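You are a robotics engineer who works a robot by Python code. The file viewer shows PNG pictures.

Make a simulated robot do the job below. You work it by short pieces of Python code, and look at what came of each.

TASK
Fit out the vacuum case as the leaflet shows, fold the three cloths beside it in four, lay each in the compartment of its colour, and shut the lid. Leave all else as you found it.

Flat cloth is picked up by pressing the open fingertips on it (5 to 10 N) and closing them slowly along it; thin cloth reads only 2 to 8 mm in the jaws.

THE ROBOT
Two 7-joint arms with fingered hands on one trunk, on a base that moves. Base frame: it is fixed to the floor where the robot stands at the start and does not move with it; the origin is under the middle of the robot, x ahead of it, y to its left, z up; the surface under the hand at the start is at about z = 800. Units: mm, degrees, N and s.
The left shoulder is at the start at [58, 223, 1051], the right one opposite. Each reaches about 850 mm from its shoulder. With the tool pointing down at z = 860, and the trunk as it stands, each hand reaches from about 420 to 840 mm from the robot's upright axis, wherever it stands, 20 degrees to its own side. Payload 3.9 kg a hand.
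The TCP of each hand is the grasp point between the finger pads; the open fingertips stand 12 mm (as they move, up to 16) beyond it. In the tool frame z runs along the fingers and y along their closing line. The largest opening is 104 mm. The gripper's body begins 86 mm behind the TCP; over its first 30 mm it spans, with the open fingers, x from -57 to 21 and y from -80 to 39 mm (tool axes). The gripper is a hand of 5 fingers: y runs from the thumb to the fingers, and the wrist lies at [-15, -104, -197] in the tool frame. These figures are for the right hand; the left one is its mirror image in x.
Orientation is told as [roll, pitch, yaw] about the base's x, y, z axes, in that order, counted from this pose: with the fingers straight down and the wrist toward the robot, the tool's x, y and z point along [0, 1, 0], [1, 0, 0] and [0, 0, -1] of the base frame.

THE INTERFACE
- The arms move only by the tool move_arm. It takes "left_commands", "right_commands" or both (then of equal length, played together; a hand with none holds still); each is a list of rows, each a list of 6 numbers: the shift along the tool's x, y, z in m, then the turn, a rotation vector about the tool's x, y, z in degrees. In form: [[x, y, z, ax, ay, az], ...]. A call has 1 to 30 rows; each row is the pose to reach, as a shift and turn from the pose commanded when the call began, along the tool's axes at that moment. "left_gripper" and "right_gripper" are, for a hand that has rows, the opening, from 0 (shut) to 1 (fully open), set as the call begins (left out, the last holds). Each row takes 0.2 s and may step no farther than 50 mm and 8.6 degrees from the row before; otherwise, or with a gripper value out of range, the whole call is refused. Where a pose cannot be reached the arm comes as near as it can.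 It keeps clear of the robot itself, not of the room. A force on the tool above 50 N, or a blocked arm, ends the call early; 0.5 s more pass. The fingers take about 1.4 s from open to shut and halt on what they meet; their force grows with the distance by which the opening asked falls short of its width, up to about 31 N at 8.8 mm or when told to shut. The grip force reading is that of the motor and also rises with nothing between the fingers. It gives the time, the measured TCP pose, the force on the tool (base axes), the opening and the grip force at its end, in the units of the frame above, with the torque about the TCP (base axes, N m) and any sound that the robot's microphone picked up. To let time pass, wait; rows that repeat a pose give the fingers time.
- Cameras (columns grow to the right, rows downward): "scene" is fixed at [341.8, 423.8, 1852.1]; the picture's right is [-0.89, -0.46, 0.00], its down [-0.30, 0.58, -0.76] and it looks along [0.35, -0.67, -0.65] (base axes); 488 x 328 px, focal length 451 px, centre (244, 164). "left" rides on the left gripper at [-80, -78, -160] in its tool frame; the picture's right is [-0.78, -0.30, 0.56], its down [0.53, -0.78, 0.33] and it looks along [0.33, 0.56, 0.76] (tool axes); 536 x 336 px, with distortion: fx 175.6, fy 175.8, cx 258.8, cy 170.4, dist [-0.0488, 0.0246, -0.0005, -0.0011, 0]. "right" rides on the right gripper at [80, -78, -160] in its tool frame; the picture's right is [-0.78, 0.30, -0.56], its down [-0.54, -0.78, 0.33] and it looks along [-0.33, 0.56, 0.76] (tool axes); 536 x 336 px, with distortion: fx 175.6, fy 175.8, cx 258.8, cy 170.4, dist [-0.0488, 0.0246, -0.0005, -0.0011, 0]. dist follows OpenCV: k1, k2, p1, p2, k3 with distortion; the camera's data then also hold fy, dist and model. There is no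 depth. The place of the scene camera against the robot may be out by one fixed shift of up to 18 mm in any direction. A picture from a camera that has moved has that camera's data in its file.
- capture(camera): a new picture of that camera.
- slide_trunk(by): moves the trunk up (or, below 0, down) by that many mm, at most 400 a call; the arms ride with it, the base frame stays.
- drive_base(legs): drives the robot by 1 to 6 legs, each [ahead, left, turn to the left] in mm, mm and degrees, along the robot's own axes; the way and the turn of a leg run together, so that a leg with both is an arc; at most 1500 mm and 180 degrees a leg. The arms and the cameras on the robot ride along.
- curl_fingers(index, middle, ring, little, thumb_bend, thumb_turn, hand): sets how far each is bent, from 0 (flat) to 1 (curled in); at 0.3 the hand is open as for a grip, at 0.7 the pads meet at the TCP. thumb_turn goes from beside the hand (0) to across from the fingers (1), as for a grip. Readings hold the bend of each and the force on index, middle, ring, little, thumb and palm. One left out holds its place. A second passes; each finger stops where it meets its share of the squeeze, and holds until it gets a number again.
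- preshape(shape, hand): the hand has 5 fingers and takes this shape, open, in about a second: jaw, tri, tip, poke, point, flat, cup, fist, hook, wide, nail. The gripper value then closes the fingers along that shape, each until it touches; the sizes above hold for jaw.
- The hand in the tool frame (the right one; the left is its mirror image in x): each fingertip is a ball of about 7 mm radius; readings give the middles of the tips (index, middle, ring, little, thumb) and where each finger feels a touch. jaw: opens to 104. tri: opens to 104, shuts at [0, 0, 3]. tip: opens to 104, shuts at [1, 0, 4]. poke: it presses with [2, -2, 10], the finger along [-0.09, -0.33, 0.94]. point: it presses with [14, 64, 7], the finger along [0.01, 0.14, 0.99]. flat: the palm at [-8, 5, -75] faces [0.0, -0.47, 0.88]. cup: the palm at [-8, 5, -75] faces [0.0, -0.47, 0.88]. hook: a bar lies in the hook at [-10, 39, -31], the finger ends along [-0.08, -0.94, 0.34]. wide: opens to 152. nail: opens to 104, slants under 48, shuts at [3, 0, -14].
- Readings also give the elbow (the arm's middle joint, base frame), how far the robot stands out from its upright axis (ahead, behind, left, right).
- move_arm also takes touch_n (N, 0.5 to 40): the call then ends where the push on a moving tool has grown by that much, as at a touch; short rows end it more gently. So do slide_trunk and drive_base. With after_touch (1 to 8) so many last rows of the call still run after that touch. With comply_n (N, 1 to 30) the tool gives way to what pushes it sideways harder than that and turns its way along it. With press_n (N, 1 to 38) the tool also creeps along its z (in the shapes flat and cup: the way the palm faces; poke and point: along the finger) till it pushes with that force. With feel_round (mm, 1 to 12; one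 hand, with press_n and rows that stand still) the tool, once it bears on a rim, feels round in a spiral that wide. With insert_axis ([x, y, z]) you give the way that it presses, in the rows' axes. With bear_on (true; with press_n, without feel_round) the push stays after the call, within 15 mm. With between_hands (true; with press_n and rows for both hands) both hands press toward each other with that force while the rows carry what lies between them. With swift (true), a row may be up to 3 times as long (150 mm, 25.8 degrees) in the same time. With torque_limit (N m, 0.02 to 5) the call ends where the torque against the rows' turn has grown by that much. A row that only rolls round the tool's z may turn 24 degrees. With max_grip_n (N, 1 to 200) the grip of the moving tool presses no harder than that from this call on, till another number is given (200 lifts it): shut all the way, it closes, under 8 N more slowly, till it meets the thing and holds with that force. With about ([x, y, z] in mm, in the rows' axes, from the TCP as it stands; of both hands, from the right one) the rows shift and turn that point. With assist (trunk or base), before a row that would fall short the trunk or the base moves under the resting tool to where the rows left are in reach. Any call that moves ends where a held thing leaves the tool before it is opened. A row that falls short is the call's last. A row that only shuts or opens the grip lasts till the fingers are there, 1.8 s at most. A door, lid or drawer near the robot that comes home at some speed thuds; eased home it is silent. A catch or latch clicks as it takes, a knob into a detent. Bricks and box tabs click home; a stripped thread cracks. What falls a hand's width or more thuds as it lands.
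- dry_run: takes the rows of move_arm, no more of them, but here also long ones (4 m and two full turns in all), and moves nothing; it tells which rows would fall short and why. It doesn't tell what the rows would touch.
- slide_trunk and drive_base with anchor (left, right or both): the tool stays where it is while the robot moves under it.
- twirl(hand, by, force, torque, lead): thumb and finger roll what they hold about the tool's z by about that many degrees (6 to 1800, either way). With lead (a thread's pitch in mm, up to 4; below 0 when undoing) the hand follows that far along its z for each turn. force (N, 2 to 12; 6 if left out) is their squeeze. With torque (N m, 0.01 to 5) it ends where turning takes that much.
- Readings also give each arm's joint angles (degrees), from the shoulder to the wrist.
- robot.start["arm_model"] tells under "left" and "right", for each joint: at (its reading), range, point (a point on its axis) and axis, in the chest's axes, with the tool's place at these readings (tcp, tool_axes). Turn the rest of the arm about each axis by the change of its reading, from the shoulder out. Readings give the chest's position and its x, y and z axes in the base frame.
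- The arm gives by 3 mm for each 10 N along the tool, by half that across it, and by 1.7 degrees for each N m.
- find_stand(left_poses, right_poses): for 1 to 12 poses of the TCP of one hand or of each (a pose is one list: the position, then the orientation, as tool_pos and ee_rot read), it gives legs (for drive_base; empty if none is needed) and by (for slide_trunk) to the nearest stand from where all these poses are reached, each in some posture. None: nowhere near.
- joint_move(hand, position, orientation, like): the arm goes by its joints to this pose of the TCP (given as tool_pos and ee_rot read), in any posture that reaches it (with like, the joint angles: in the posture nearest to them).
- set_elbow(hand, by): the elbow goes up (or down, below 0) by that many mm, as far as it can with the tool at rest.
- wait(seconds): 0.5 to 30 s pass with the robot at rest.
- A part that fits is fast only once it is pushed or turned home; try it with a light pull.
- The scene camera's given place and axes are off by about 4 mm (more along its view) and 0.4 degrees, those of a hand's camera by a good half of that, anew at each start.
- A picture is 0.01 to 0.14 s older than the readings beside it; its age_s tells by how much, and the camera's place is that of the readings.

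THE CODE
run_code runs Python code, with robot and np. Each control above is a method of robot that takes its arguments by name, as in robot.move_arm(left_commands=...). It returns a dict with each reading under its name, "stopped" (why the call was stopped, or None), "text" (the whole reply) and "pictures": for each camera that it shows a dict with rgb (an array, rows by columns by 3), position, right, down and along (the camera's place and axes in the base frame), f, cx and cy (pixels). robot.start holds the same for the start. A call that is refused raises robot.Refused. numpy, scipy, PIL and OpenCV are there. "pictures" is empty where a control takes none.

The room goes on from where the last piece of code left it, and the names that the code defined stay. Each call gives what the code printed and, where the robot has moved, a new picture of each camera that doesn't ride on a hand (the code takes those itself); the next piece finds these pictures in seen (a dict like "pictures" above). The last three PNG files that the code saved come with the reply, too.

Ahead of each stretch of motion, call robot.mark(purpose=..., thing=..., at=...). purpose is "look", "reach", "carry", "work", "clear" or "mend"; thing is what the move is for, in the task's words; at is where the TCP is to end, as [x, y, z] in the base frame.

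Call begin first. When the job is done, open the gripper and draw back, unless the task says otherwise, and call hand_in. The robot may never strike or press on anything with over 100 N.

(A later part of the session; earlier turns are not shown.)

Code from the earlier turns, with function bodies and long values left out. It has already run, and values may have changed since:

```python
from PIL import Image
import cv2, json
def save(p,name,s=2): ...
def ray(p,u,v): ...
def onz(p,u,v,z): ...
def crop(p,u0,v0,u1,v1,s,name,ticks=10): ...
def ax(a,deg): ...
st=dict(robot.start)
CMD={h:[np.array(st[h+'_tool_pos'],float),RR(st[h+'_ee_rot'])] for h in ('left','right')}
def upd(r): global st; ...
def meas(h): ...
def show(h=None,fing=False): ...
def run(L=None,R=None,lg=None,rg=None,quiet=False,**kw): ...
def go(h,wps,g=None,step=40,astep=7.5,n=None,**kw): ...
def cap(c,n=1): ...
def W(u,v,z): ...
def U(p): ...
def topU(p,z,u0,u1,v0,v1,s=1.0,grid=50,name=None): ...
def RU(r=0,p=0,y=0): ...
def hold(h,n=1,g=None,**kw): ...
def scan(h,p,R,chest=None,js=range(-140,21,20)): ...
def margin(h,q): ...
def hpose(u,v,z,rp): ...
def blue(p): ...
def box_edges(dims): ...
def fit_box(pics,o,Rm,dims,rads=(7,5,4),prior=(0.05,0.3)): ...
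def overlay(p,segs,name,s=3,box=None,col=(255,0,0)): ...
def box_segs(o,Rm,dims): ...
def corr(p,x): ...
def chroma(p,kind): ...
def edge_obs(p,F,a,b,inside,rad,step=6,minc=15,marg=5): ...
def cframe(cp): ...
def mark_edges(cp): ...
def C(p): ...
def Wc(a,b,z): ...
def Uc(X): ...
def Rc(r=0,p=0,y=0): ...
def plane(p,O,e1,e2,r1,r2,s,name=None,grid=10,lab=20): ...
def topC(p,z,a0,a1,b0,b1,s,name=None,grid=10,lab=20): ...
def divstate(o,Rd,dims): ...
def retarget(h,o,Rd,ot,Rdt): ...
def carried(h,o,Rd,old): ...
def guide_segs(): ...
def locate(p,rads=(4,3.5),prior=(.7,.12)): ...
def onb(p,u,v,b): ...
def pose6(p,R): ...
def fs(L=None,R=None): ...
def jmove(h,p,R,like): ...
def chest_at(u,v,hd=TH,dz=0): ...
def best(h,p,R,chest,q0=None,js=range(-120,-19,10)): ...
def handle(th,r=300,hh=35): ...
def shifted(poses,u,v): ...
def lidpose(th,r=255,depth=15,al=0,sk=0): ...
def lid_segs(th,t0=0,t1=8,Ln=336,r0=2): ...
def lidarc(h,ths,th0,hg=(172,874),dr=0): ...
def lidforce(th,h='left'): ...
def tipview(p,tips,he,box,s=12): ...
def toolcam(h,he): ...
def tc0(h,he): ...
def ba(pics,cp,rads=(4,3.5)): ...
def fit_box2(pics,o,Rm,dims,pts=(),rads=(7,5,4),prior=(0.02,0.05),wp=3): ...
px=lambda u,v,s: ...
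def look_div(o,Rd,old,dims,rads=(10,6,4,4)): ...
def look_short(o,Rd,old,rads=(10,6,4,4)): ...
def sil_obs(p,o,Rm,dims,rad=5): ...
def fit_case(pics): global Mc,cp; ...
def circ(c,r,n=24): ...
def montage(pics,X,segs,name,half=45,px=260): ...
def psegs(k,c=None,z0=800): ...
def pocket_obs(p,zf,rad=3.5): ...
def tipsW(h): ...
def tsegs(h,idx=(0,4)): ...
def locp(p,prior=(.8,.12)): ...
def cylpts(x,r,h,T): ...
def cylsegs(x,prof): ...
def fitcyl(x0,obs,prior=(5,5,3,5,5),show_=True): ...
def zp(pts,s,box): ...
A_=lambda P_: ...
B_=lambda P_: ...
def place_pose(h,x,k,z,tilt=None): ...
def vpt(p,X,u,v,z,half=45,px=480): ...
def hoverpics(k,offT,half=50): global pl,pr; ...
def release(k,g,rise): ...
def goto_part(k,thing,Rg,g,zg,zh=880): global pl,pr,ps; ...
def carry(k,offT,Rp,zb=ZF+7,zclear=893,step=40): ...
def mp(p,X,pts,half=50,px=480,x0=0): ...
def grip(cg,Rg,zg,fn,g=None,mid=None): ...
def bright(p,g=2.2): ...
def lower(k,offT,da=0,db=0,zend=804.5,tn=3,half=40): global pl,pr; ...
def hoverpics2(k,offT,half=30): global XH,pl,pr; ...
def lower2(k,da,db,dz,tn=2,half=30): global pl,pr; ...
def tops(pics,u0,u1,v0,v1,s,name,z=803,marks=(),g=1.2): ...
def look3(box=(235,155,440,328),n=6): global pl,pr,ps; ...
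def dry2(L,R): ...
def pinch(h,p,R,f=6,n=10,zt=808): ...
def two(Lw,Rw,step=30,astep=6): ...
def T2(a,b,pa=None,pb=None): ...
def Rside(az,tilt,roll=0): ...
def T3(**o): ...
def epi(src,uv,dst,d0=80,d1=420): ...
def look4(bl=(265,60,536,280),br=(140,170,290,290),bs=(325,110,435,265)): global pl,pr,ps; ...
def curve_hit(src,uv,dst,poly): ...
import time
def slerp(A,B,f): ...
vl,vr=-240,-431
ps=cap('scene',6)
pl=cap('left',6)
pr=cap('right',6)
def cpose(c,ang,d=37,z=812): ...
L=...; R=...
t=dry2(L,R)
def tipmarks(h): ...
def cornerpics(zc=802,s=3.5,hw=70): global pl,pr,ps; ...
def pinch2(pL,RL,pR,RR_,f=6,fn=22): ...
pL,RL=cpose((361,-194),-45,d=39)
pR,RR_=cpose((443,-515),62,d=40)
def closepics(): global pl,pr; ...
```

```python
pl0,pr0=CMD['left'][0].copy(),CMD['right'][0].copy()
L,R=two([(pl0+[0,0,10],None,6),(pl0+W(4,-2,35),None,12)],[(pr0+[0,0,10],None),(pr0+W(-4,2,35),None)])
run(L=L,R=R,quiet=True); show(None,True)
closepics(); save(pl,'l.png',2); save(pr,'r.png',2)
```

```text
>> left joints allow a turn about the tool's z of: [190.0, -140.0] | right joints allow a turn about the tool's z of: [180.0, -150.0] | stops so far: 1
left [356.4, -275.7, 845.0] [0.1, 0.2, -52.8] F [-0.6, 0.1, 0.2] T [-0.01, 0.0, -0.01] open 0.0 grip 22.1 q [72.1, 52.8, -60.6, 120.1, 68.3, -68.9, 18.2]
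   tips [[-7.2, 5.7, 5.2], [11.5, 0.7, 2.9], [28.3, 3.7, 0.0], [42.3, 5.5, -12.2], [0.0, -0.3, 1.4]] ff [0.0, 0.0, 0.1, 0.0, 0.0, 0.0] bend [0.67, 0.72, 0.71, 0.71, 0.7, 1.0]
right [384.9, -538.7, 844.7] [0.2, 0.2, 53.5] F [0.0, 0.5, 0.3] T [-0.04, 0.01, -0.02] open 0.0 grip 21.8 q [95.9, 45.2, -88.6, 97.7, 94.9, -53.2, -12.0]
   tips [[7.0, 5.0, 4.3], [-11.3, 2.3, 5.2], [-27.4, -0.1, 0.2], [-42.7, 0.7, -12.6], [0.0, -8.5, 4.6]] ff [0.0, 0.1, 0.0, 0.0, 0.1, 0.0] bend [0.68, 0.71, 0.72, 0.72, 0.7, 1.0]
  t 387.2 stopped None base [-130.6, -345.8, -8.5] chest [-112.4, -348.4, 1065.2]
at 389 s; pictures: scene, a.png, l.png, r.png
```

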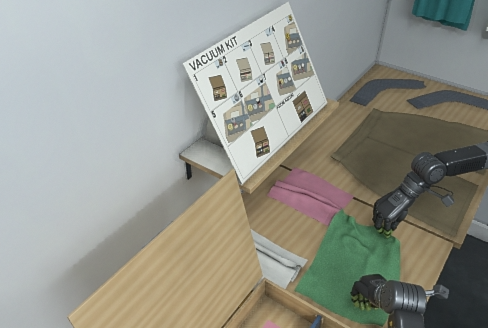

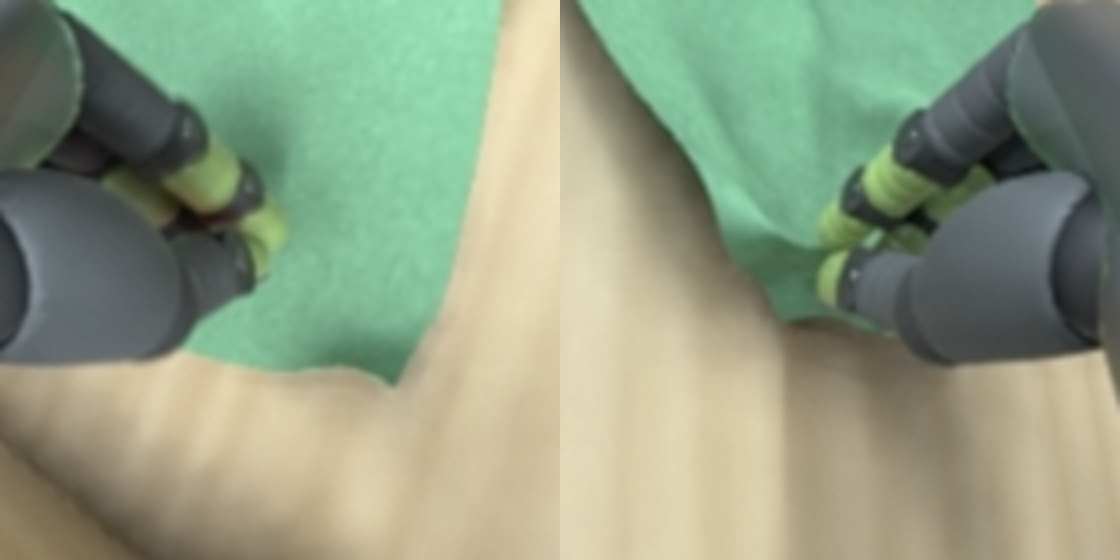

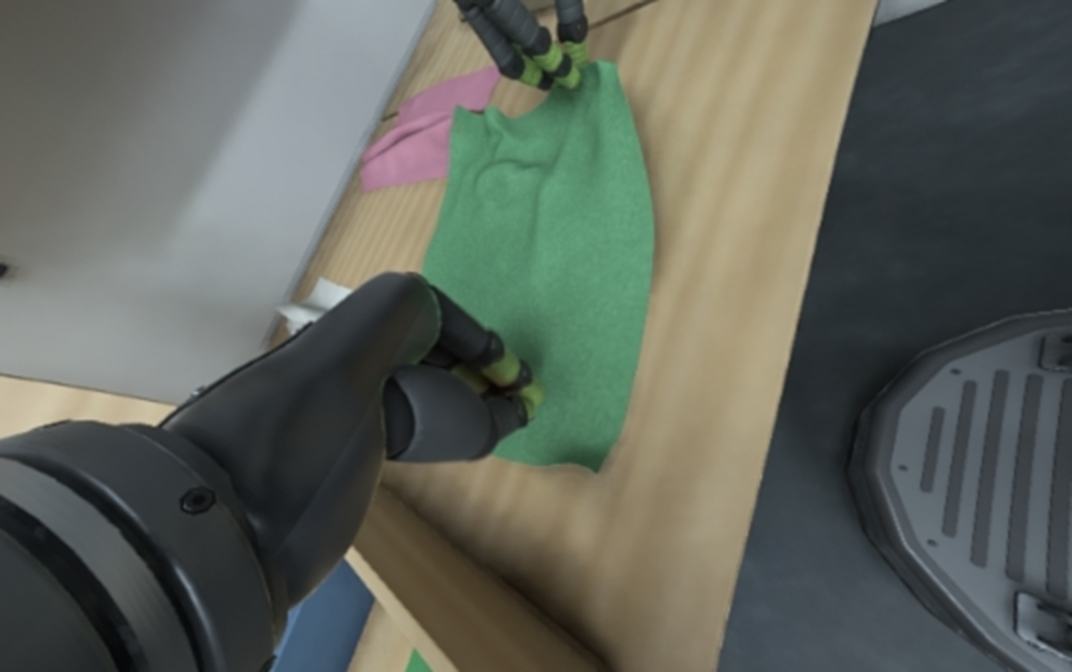

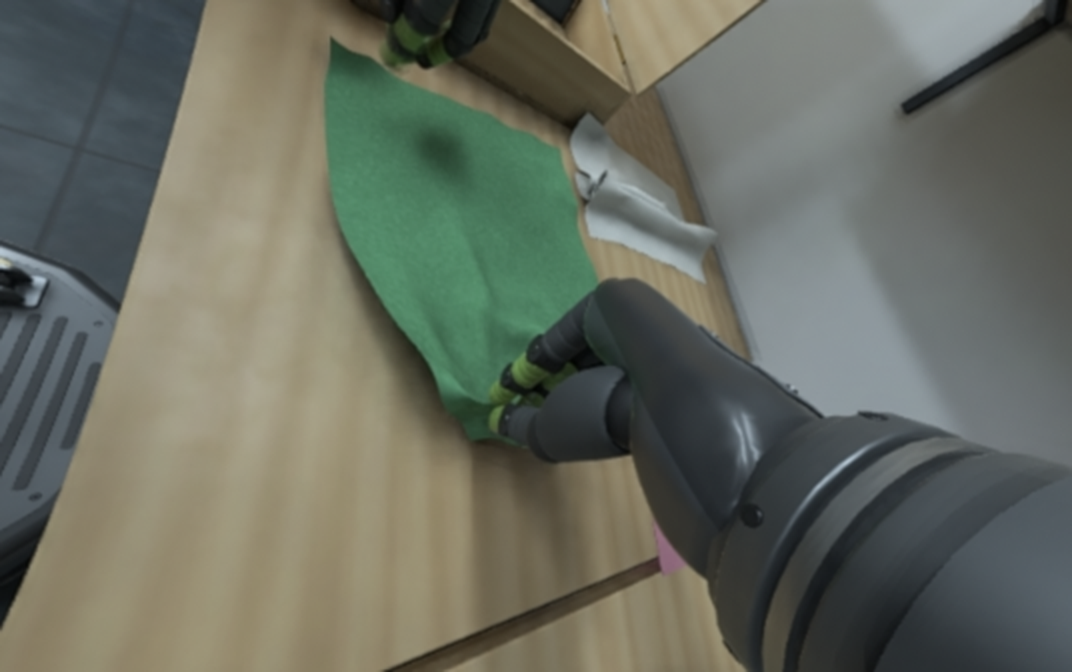

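```python
cornerpics(); 
```

```text
at 392 s; pictures: a.png
```

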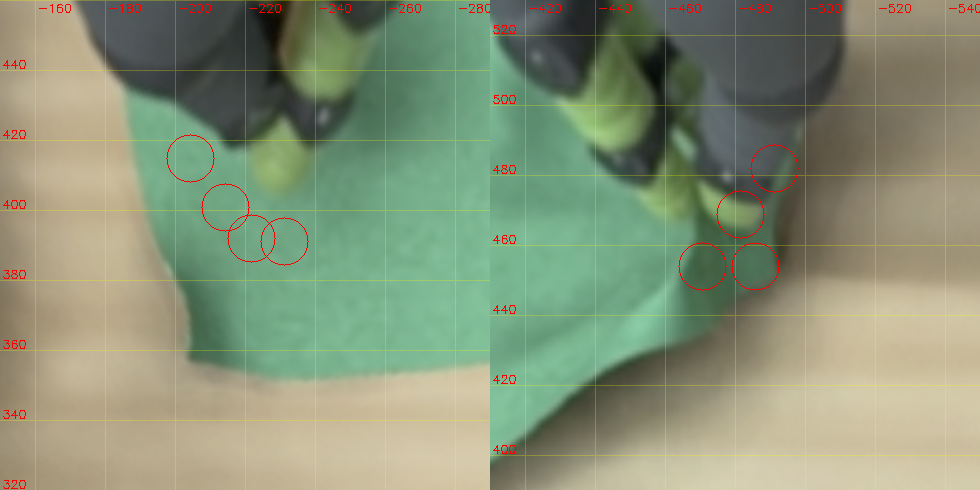

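```python
def balance(h):
    F=np.array(st.get(h+'_mean force',st[h+'_contact_force'])); T=np.array(st[h+'_wrist_torque']); Fz=max(F[2],1)
    r=np.array([-T[1],T[0],0])/Fz*1000; return round(float(F[2]),1),(meas(h)[1].T@r)[:2].round(0)
pL,RL=cpose((350,-192),-45,d=49); RLt=RL@ax([1,0,0],1.2)
robot.mark(purpose='mend',thing='green cloth',at=pL.round(1).tolist())
go('left',[(np.r_[pL[:2],838],RLt,6),(np.r_[pL[:2],824],RLt,5),(np.r_[pL[:2],815],RLt,5)],g=0.46,quiet=True)
hold('left',4,press_n=8,quiet=True); show('left',True); print(balance('left'),st['left_touch'])
cornerpics()
```

```text
>> left joints allow a turn about the tool's z of: [190.0, -140.0] | stops so far: 1
  >> left joints allow a turn about the tool's z of: [190.0, -140.0] | stops so far: 1
left [348.6, -279.3, 812.9] [-0.2, 0.6, -53.2] F [-0.2, 0.9, 9.2] T [-0.22, -0.1, 0.01] open 46.9 grip 0.0 q [68.3, 52.5, -62.4, 120.3, 64.5, -66.2, 18.4]
   tips [[-6.6, 29.8, 4.3], [11.1, 30.5, 4.3], [27.7, 31.0, -0.4], [42.5, 33.0, -11.6], [-0.2, -31.9, 1.8]] ff [0.0, 0.1, 0.1, 0.0, 0.1, 0.0] bend [0.52, 0.52, 0.52, 0.52, 0.52, 1.0]
  t 395.8 stopped None base [-130.6, -345.8, -8.5] chest [-114.2, -347.2, 1065.5]
(6.8, array([-8., 34.])) [None, None, None, None, [-4.0, -29.4, 11.8]]
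at 396 s; pictures: scene, a.png
```

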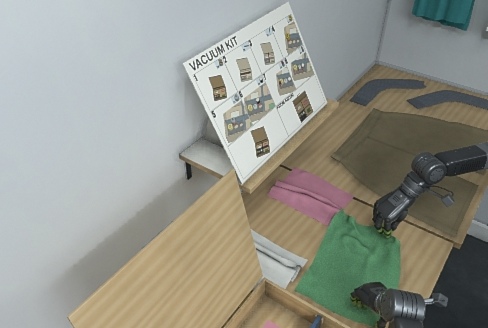

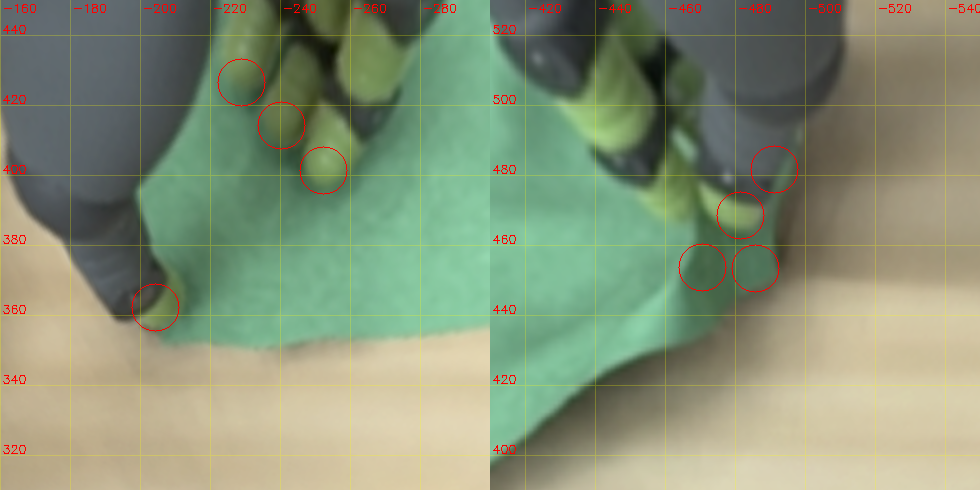

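```python
closepics(); import shutil; shutil.copy('a.png','b.png')
hold('left',12,g=0,press_n=7,max_grip_n=15,quiet=True); show('left',True)
pl0=CMD['left'][0].copy()
go('left',[(pl0+[0,0,10],RL,6),(pl0+W(4,-2,33),RL,12)],quiet=True); show('left',True)
closepics(); save(pr,'r.png',2)
```

```text
>> left joints allow a turn about the tool's z of: [190.0, -140.0] | stops so far: 1
left [348.5, -279.1, 813.4] [0.1, 1.0, -53.2] F [0.7, -1.5, 7.0] T [-0.02, -0.09, -0.01] open 0.0 grip 15.3 q [68.6, 52.3, -62.4, 120.3, 64.5, -66.9, 18.5]
   tips [[-6.1, 9.1, 4.5], [9.9, 1.9, 5.0], [28.0, 0.4, 0.4], [42.0, 2.3, -11.6], [-1.8, -5.5, 3.0]] ff [0.1, 0.0, 0.1, 0.0, 0.0, 0.0] bend [0.68, 0.71, 0.71, 0.72, 0.7, 1.0]
  t 398.7 stopped None base [-130.6, -345.8, -8.5] chest [-113.9, -347.2, 1065.5]
  >> left joints allow a turn about the tool's z of: [190.0, -140.0] | stops so far: 1
left [352.1, -280.6, 841.6] [-0.2, 0.4, -53.2] F [0.8, -0.5, 0.5] T [0.02, 0.02, -0.02] open 0.0 grip 15.0 q [71.6, 52.0, -60.3, 120.5, 68.0, -69.6, 18.7]
   tips [[-6.1, 10.0, 4.5], [10.3, 2.7, 5.1], [28.0, 0.4, 0.4], [42.0, 2.3, -11.6], [-2.1, -4.0, 2.8]] ff [0.1, 0.0, 0.1, 0.0, 0.0, 0.0] bend [0.68, 0.71, 0.71, 0.72, 0.7, 1.0]
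  t 400.1 stopped None base [-130.6, -345.9, -8.5] chest [-111.8, -348.4, 1065.4]
at 402 s; pictures: scene, b.png, a.png, r.png
```

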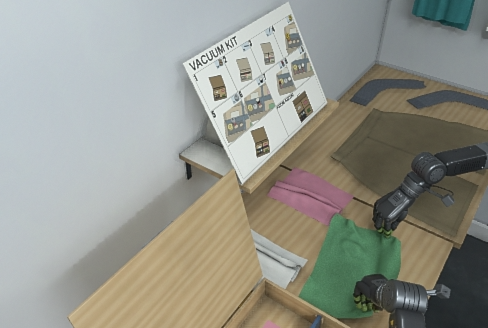

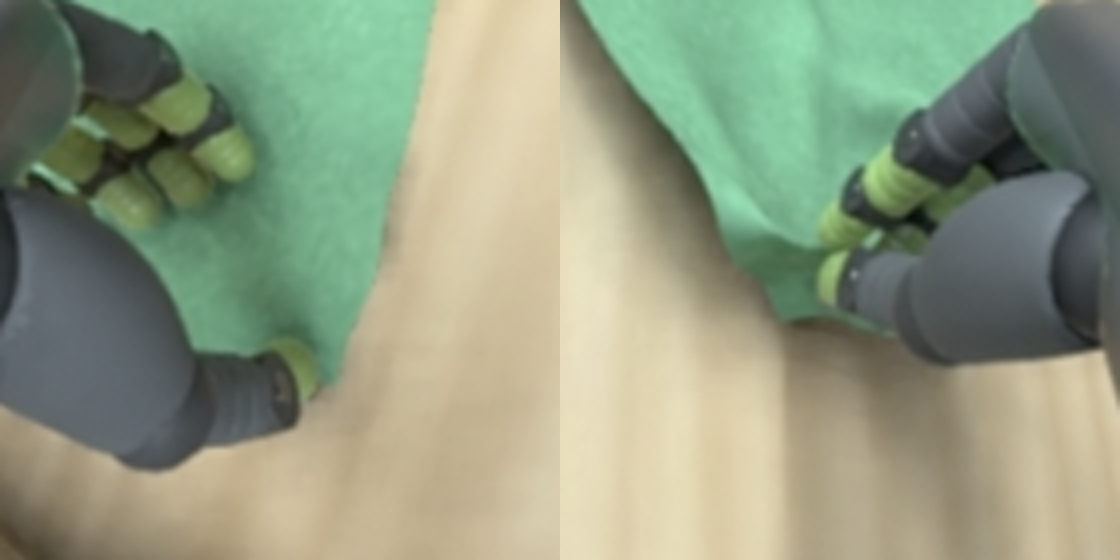

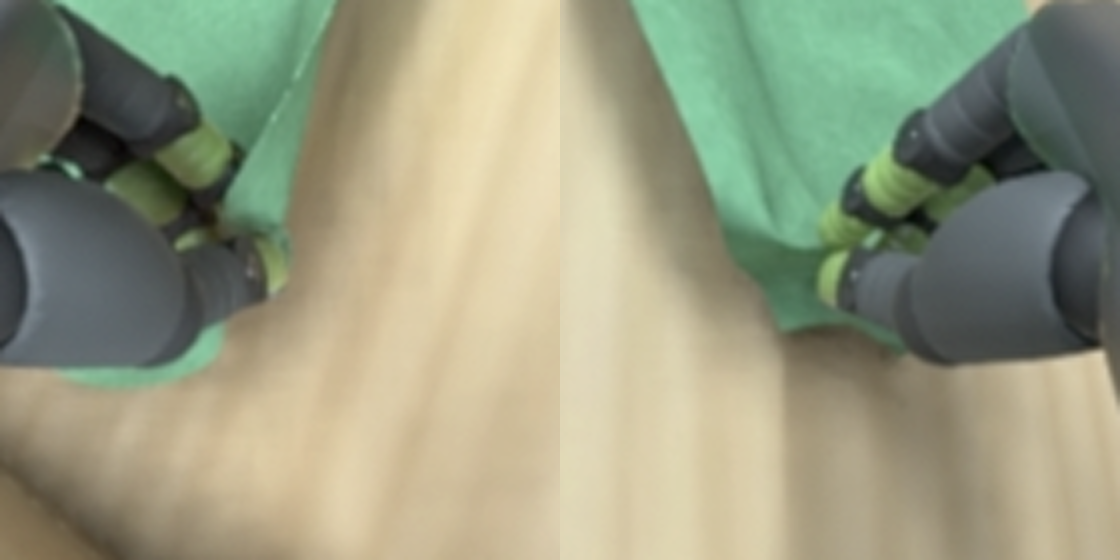

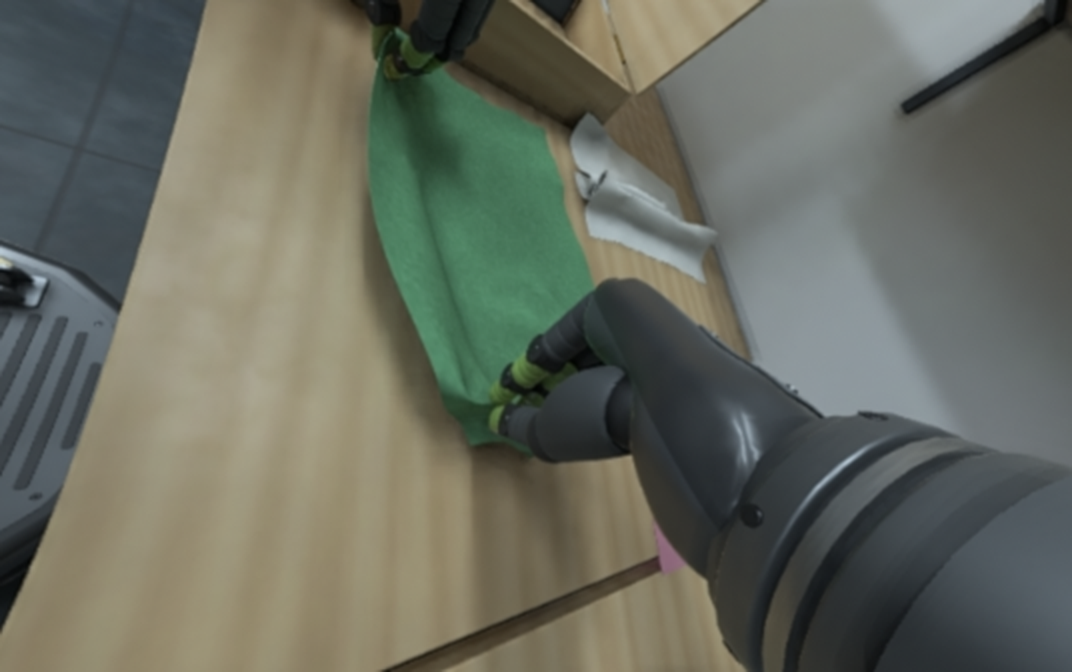

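```python
robot.mark(purpose='work',thing='green cloth',at=W(410,-222,1060).round(1).tolist())
RL=RU(0,0,-45); RR_=RU(0,0,45)
L,R=two([(W(400,-226,880),RL,18),(W(430,-224,960),RL,26),(W(425,-222,1030),RL,24),(W(410,-222,1065),RL,15)],[(W(450,-483,880),RU(0,0,56)),(W(445,-486,960),RU(0,0,49)),(W(428,-488,1030),RR_),(W(410,-488,1065),RR_)])
t=dry2(L,R); print(len(L),t[:100]); assert t.startswith('every')
run(L=L,R=R); time.sleep(1.5)
pr=cap('right',6); pl=cap('left',6); ps=cap('scene',6); save(bright(pr,1.3),'r.png',2); save(bright(pl,1.3),'l.png',2)
```

```text
13 every row is in reach
left fingertips at the last pose, as now bent (base frame): [[376.0, -290.0, 1
left [376.1, -278.7, 1061.9] [-0.2, 0.4, -53.2] F [0.2, -1.6, -0.1] T [-0.01, 0.01, -0.02] open 0.0 grip 15.1 q [99.5, 42.0, -50.8, 103.5, 89.1, -93.1, 16.2]
right [337.3, -543.0, 1062.0] [0.1, 0.1, 36.9] F [0.6, 1.5, -1.5] T [-0.02, 0.0, 0.01] open 0.0 grip 21.8 q [121.2, 46.9, -80.9, 103.3, 101.6, -74.6, 15.9]
  t 404.9 stopped None base [-130.6, -345.8, -8.5] chest [-111.9, -348.6, 1062.2]
  >> left joints allow a turn about the tool's z of: [110.0, -170.0] | right joints allow a turn about the tool's z of: [170.0, -110.0] | stops so far: 1
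at 409 s; pictures: scene, r.png, l.png
```

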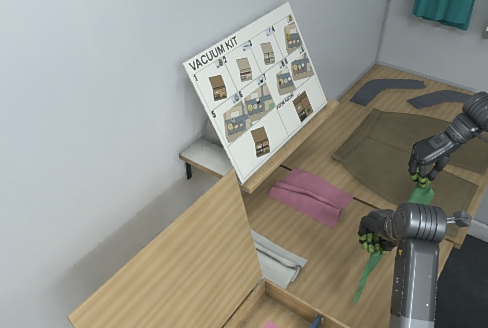

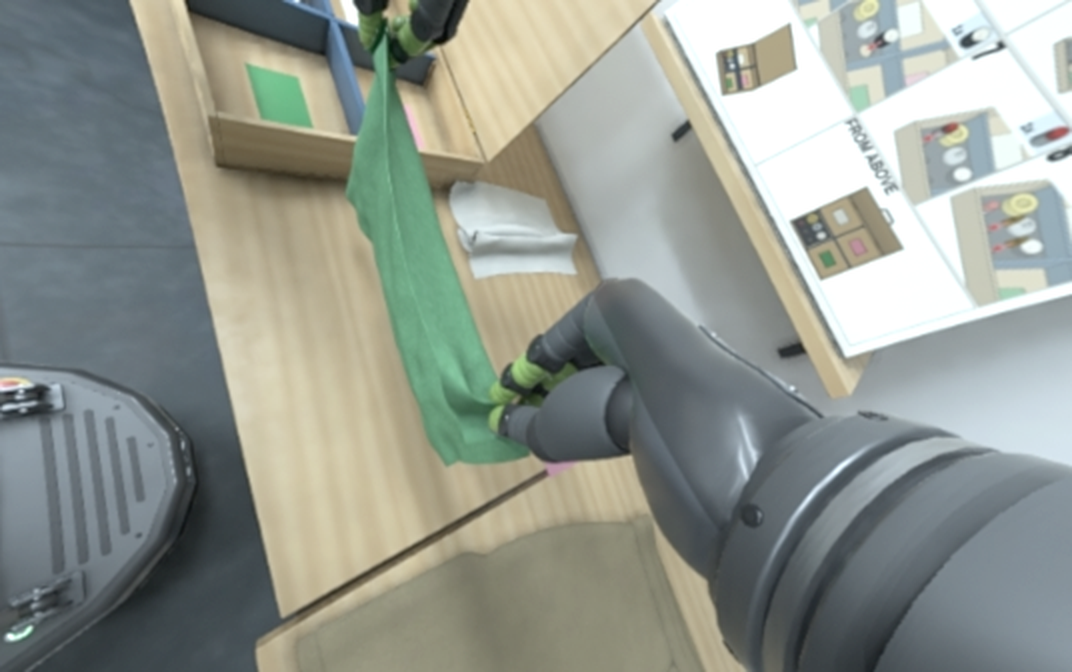

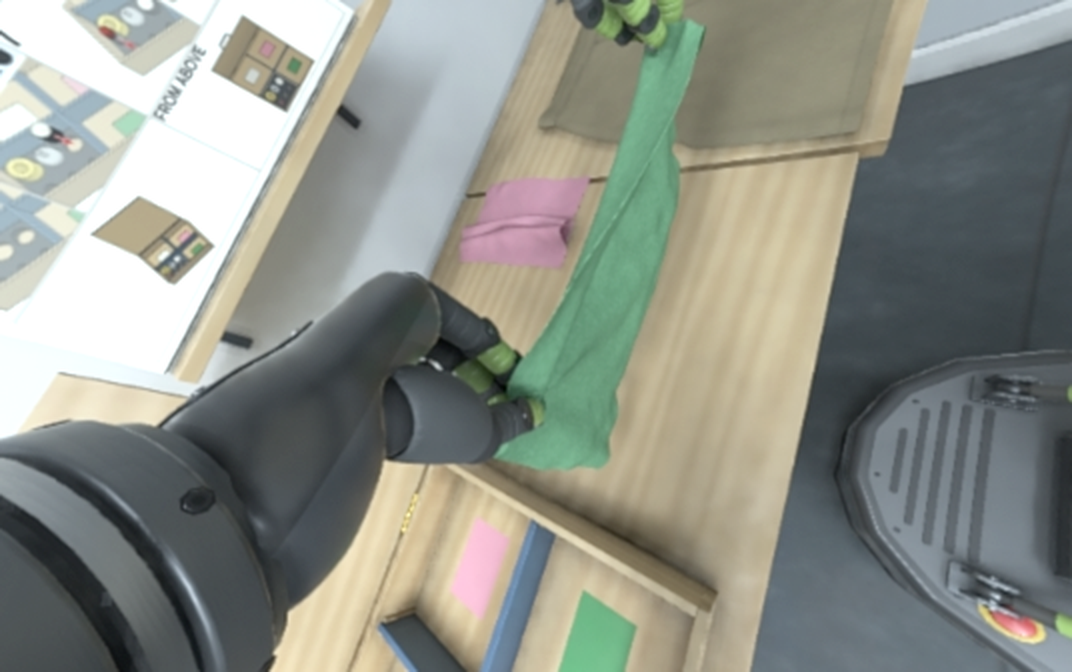

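```python
pr=cap('right',8); pl=cap('left',8); ps=cap('scene',8)
crop(bright(pr,1.4),160,0,280,245,4,'a.png'); crop(bright(pl,1.4),235,0,370,245,4,'b.png')
print('BL',T3(r=(174,95),l=(303,232),s=(354.5,303)))
print('TR',T3(r=(223,232),l=(352,13)))
c=C(pl); 
for q in[(336,72),(340,85),(330,130),(310,195)]:
    d=U(ray(c,*q)); o=U(c['position']); print(q,(o+d*(835-o[2])/d[2]).round())
print(U(meas('left')[0]),U(meas('right')[0]))
```

```text
BL (array([ 430., -194.,  864.]), array([2.1, 2.4, 0.2]))
TR (array([ 384., -508., 1030.]), array([6.1, 6.1]))
(336, 72) [ 475. -607.  835.]
(340, 85) [ 455. -563.  835.]
(330, 130) [ 446. -435.  835.]
(310, 195) [ 447. -272.  835.]
[ 412.00552427 -222.20789359 1061.9       ] [ 411.29903369 -489.33975404 1062.        ]
at 415 s; pictures: a.png, b.png
```

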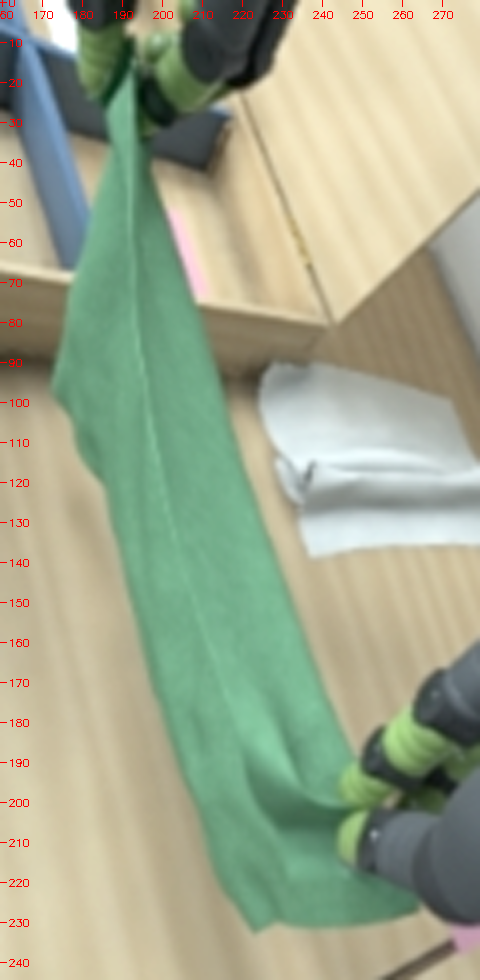

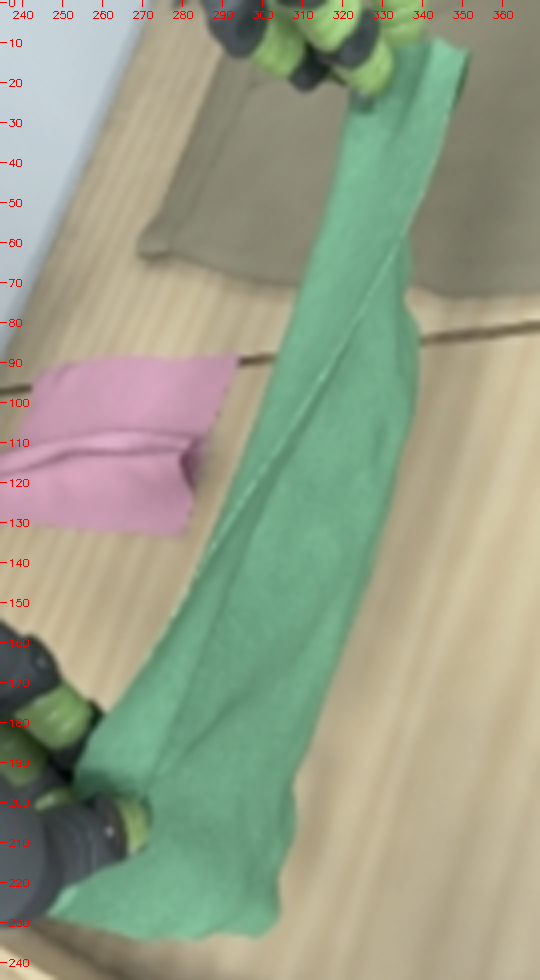

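```python
vl,vr=-226,-488
pts=[(375,1035,20),(368,1006,15),(388,984,15),(440,940,24),(520,882,24),(566,852,20)]
L,R=two([(W(u,vl,z),RL,s) for u,z,s in pts],[(W(u,vr,z),RR_) for u,z,s in pts])
t=dry2(L,R); print(len(L),t[:100]); assert t.startswith('every')
robot.mark(purpose='work',thing='green cloth',at=W(566,vl,852).round(1).tolist())
run(L=L,R=R)
pr=cap('right',6); pl=cap('left',6); ps=cap('scene',6); save(bright(pr,1.3),'r.png',2); save(bright(pl,1.3),'l.png',2)
tops([pl,pr,ps],330,630,-580,-150,1.5,'a.png')
```

```text
18 every row is in reach
left fingertips at the last pose, as now bent (base frame): [[529.0, -316.0, 8
left [526.7, -304.1, 845.8] [-0.2, 0.5, -53.3] F [0.4, 0.4, 0.4] T [0.01, 0.01, 0.0] open 0.0 grip 14.8 q [80.2, 31.7, -59.4, 75.2, 74.2, -68.6, -8.7]
right [489.5, -564.7, 849.1] [0.2, 0.1, 36.9] F [0.2, -0.3, -0.3] T [-0.02, -0.04, -0.02] open 0.0 grip 22.0 q [96.9, 34.3, -88.4, 74.9, 91.9, -53.1, -5.9]
  t 422.5 stopped None base [-130.6, -345.8, -8.5] chest [-110.5, -350.1, 1064.0]
  >> left joints allow a turn about the tool's z of: [50.0, -140.0] | right joints allow a turn about the tool's z of: [140.0, -60.0] | stops so far: 1
at 425 s; pictures: scene, r.png, l.png, a.png
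```

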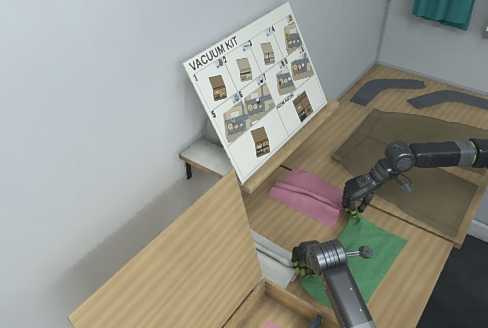

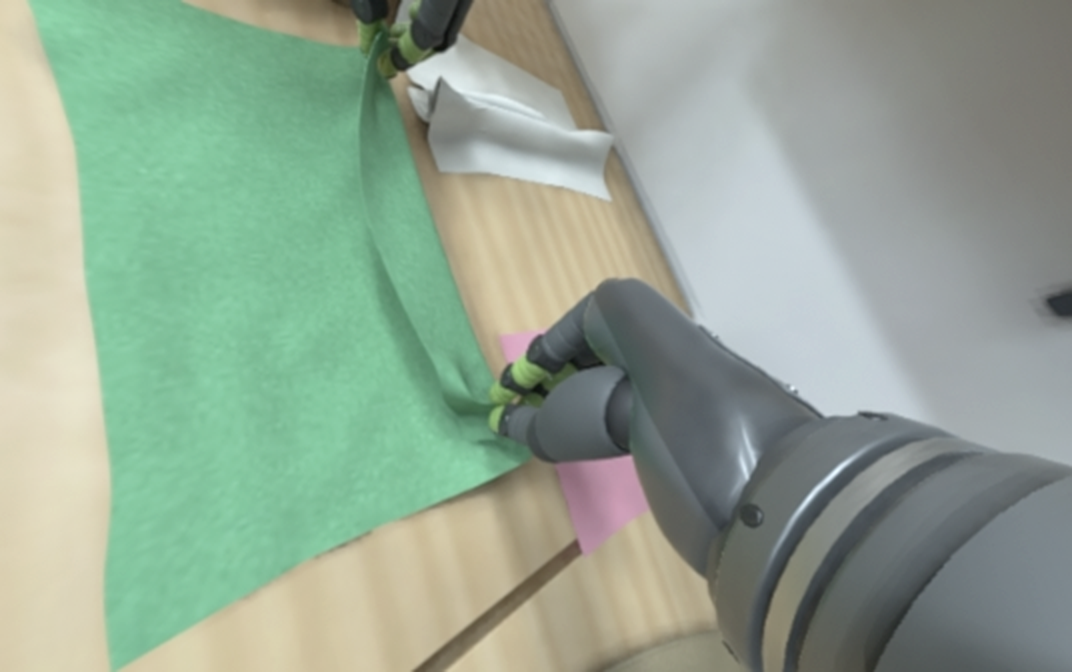

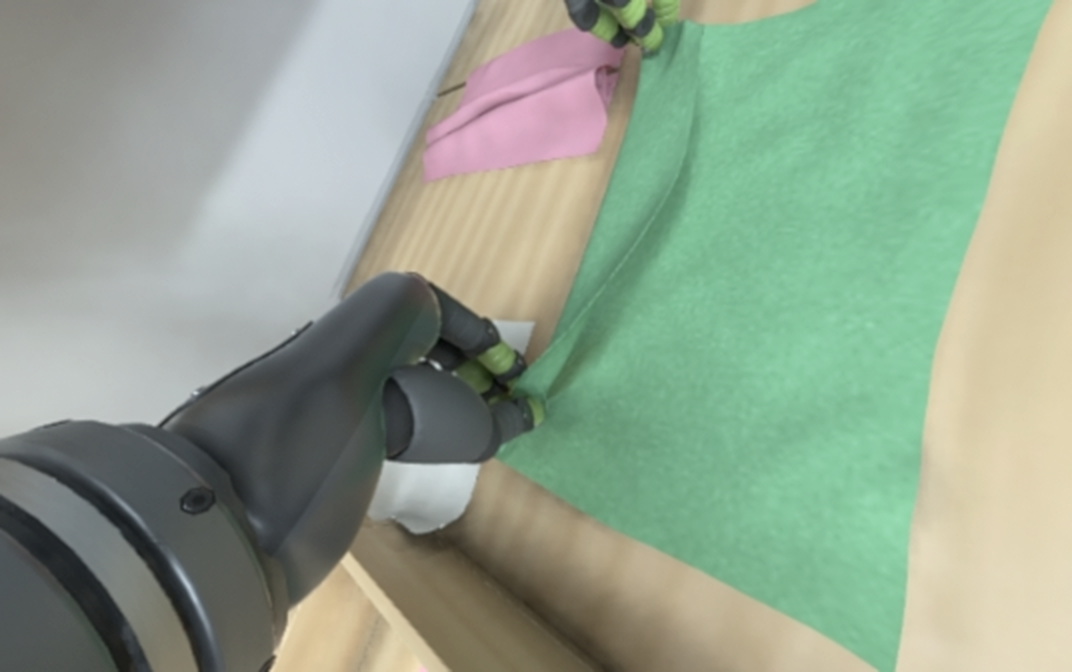

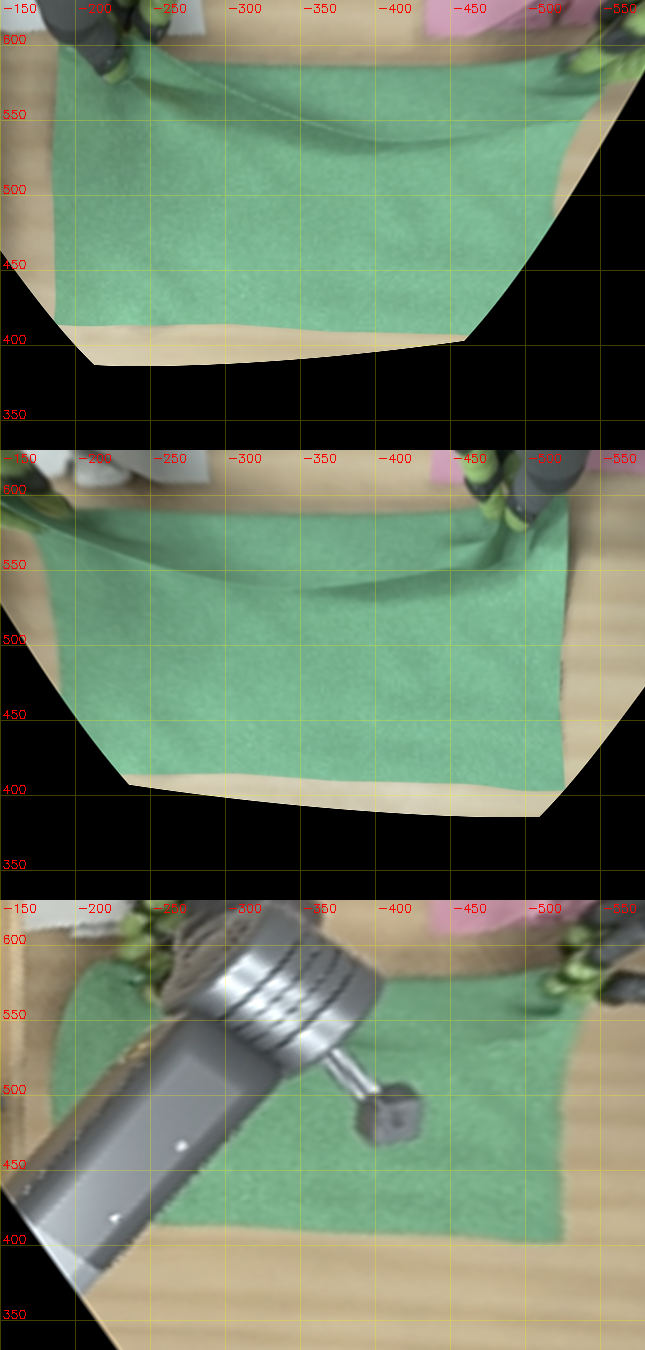

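```python
pts=[(552,866,16),(520,876,16),(485,868,16),(462,846,14),(455,832,10)]
L,R=two([(W(u+3,vl+1,z),RL,s) for u,z,s in pts],[(W(u-3,vr-1,z),RR_) for u,z,s in pts])
robot.mark(purpose='work',thing='green cloth',at=W(446,vl,826).round(1).tolist())
run(L=L,R=R)
pr=cap('right',6); pl=cap('left',6); ps=cap('scene',6); save(bright(pr,1.3),'r.png',2); save(bright(pl,1.3),'l.png',2)
tops([pl,pr,ps],350,570,-560,-150,2.2,'a.png')
```

```text
left [420.3, -287.1, 827.0] [-0.2, 0.4, -53.2] F [-0.1, -1.4, -0.1] T [-0.01, 0.02, 0.0] open 0.0 grip 15.1 q [72.6, 45.5, -60.6, 104.6, 69.5, -67.4, 8.3]
right [378.3, -548.5, 830.1] [0.1, 0.1, 36.9] F [0.8, 0.9, 0.3] T [0.0, -0.02, -0.01] open 0.0 grip 21.8 q [97.3, 48.4, -93.2, 105.7, 78.2, -50.0, 16.0]
  t 428.1 stopped None base [-130.6, -345.8, -8.5] chest [-111.7, -348.2, 1064.4]
  >> left joints allow a turn about the tool's z of: [170.0, -160.0] | right joints allow a turn about the tool's z of: [160.0, -170.0] | stops so far: 1
at 430 s; pictures: scene, r.png, l.png, a.png
```

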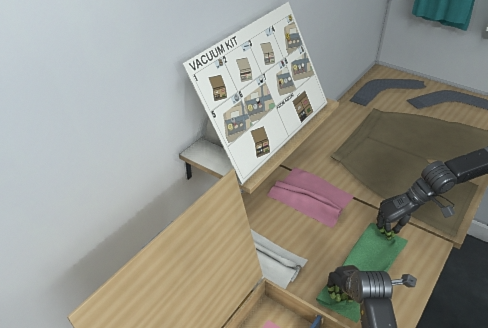

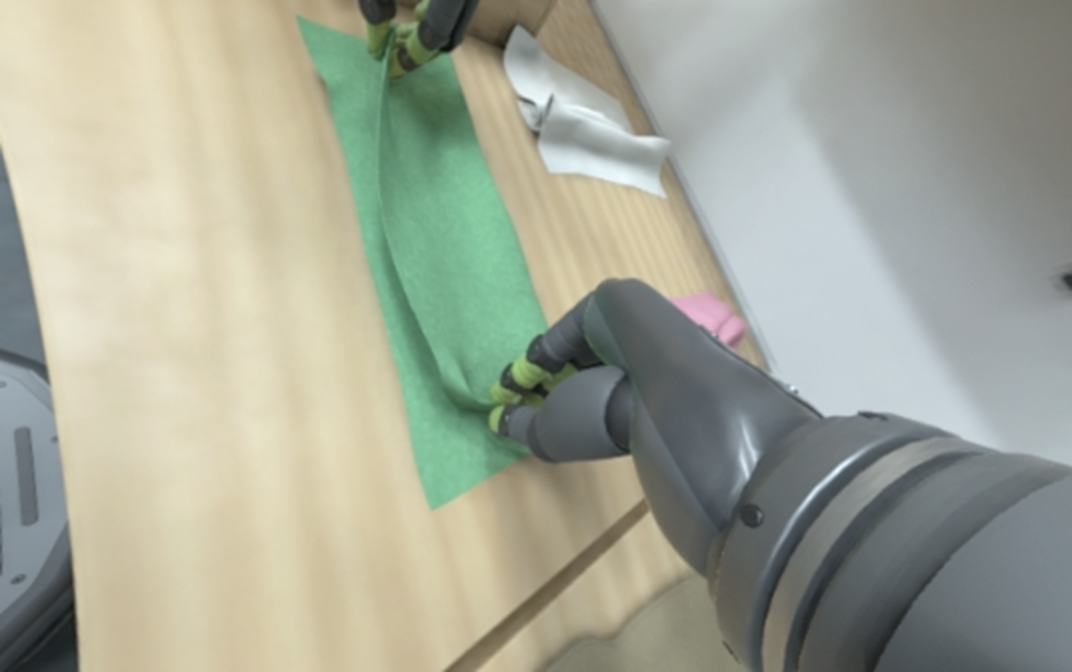

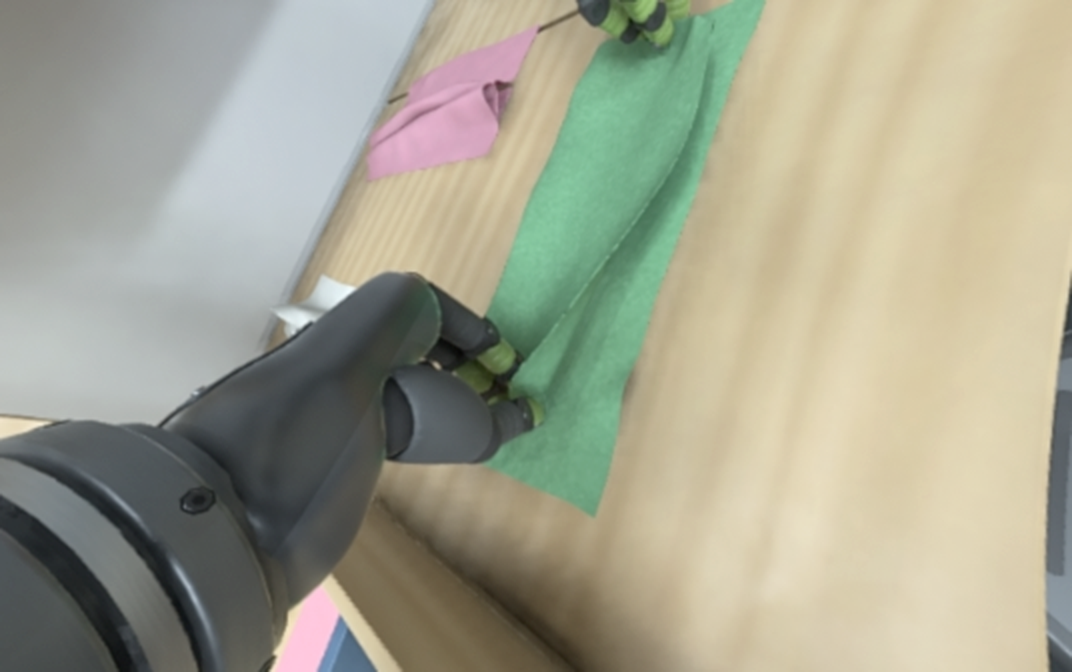

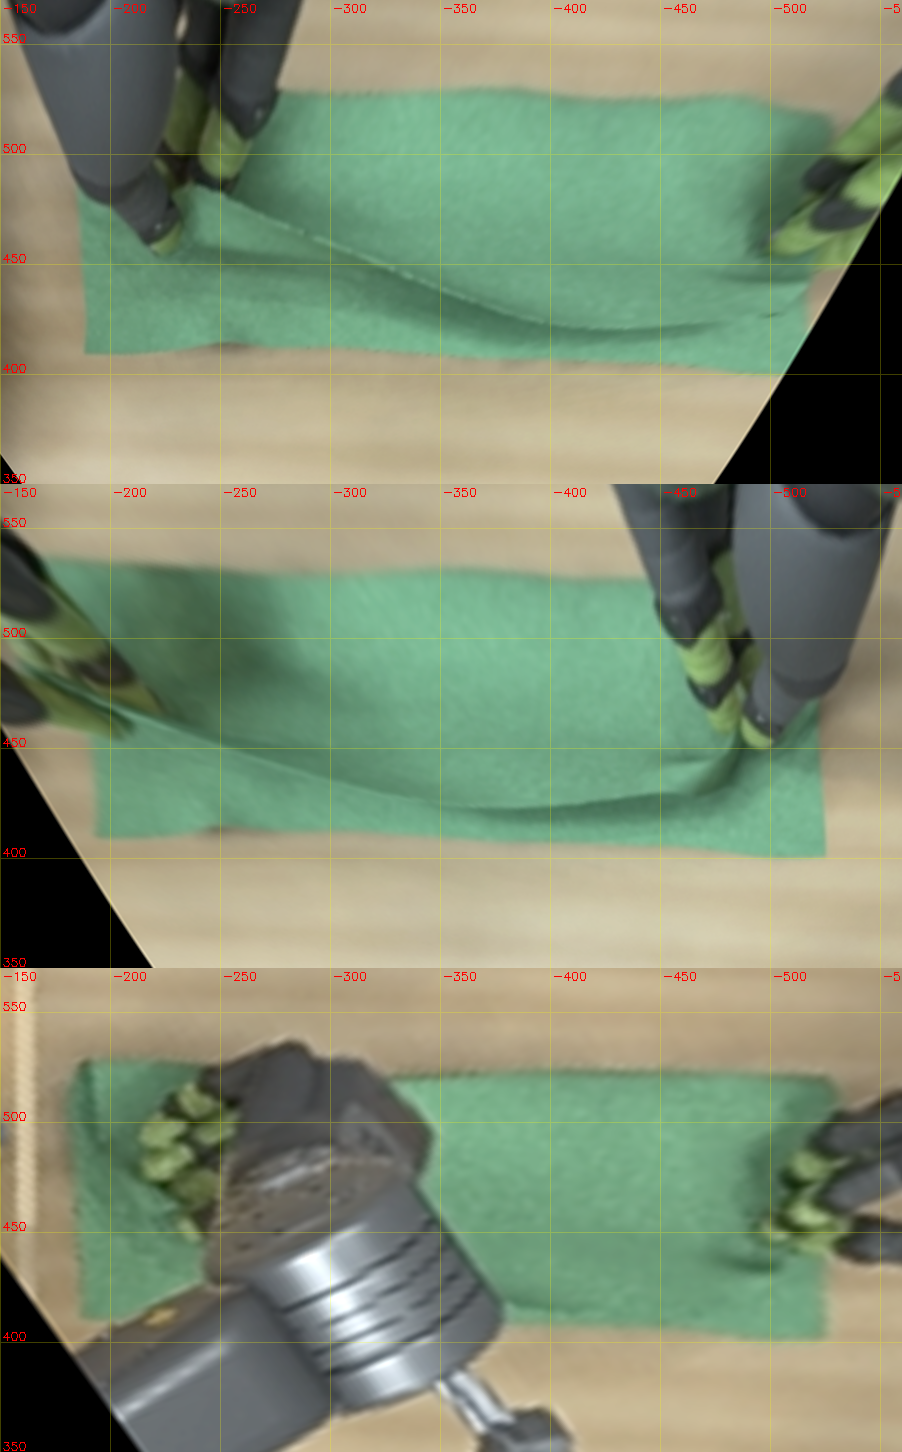

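```python
pl1=W(449,-226,821); pr1=W(442,-488,820)
L,R=two([(pl1,RL,6)],[(pr1,RR_)]); run(L=L,R=R,quiet=True)
robot.mark(purpose='clear',thing='green cloth',at=(pl1+[0,0,70]).round(1).tolist())
run(L=[(pl1,RL)],R=[(pr1,RR_)],lg=0.3,rg=0.3,quiet=True)
L,R=two([(pl1-RL[:,1]*14+[0,0,10],RL,9),(pl1-RL[:,1]*24+[0,0,35],RL,15),(pl1-RL[:,1]*26+[0,0,70],RL,25)],[(pr1-RR_[:,1]*4+[0,0,12],RR_),(pr1-RR_[:,1]*8+[0,0,38],RR_),(pr1-RR_[:,1]*8+[0,0,72],RR_)])
run(L=L,R=R); time.sleep(1)
pr=cap('right',6); pl=cap('left',6); ps=cap('scene',6); save(bright(pr,1.3),'r.png',2); save(bright(pl,1.3),'l.png',2)
tops([pl,pr,ps],350,570,-560,-150,2.2,'a.png')
```

```text
>> left joints allow a turn about the tool's z of: [170.0, -160.0] | right joints allow a turn about the tool's z of: [160.0, -170.0] | stops so far: 1
  >> left joints allow a turn about the tool's z of: [170.0, -160.0] | right joints allow a turn about the tool's z of: [160.0, -170.0] | stops so far: 1
left [395.7, -266.0, 887.4] [-0.2, 0.4, -53.2] F [0.7, -0.5, 0.1] T [0.01, -0.02, -0.03] open 31.5 grip 0.1 q [77.6, 50.3, -57.4, 110.9, 76.0, -73.3, 10.6]
right [361.5, -551.7, 890.9] [0.1, 0.1, 36.9] F [-0.3, -0.8, -0.8] T [0.02, 0.01, -0.02] open 31.8 grip 0.1 q [103.3, 50.6, -90.2, 109.2, 84.1, -56.3, 16.1]
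  t 437.6 stopped None base [-130.6, -345.8, -8.5] chest [-112.1, -348.0, 1064.6]
  >> left joints allow a turn about the tool's z of: [170.0, -160.0] | right joints allow a turn about the tool's z of: [180.0, -170.0] | stops so far: 1
at 438 s; pictures: scene, r.png, l.png, a.png
```

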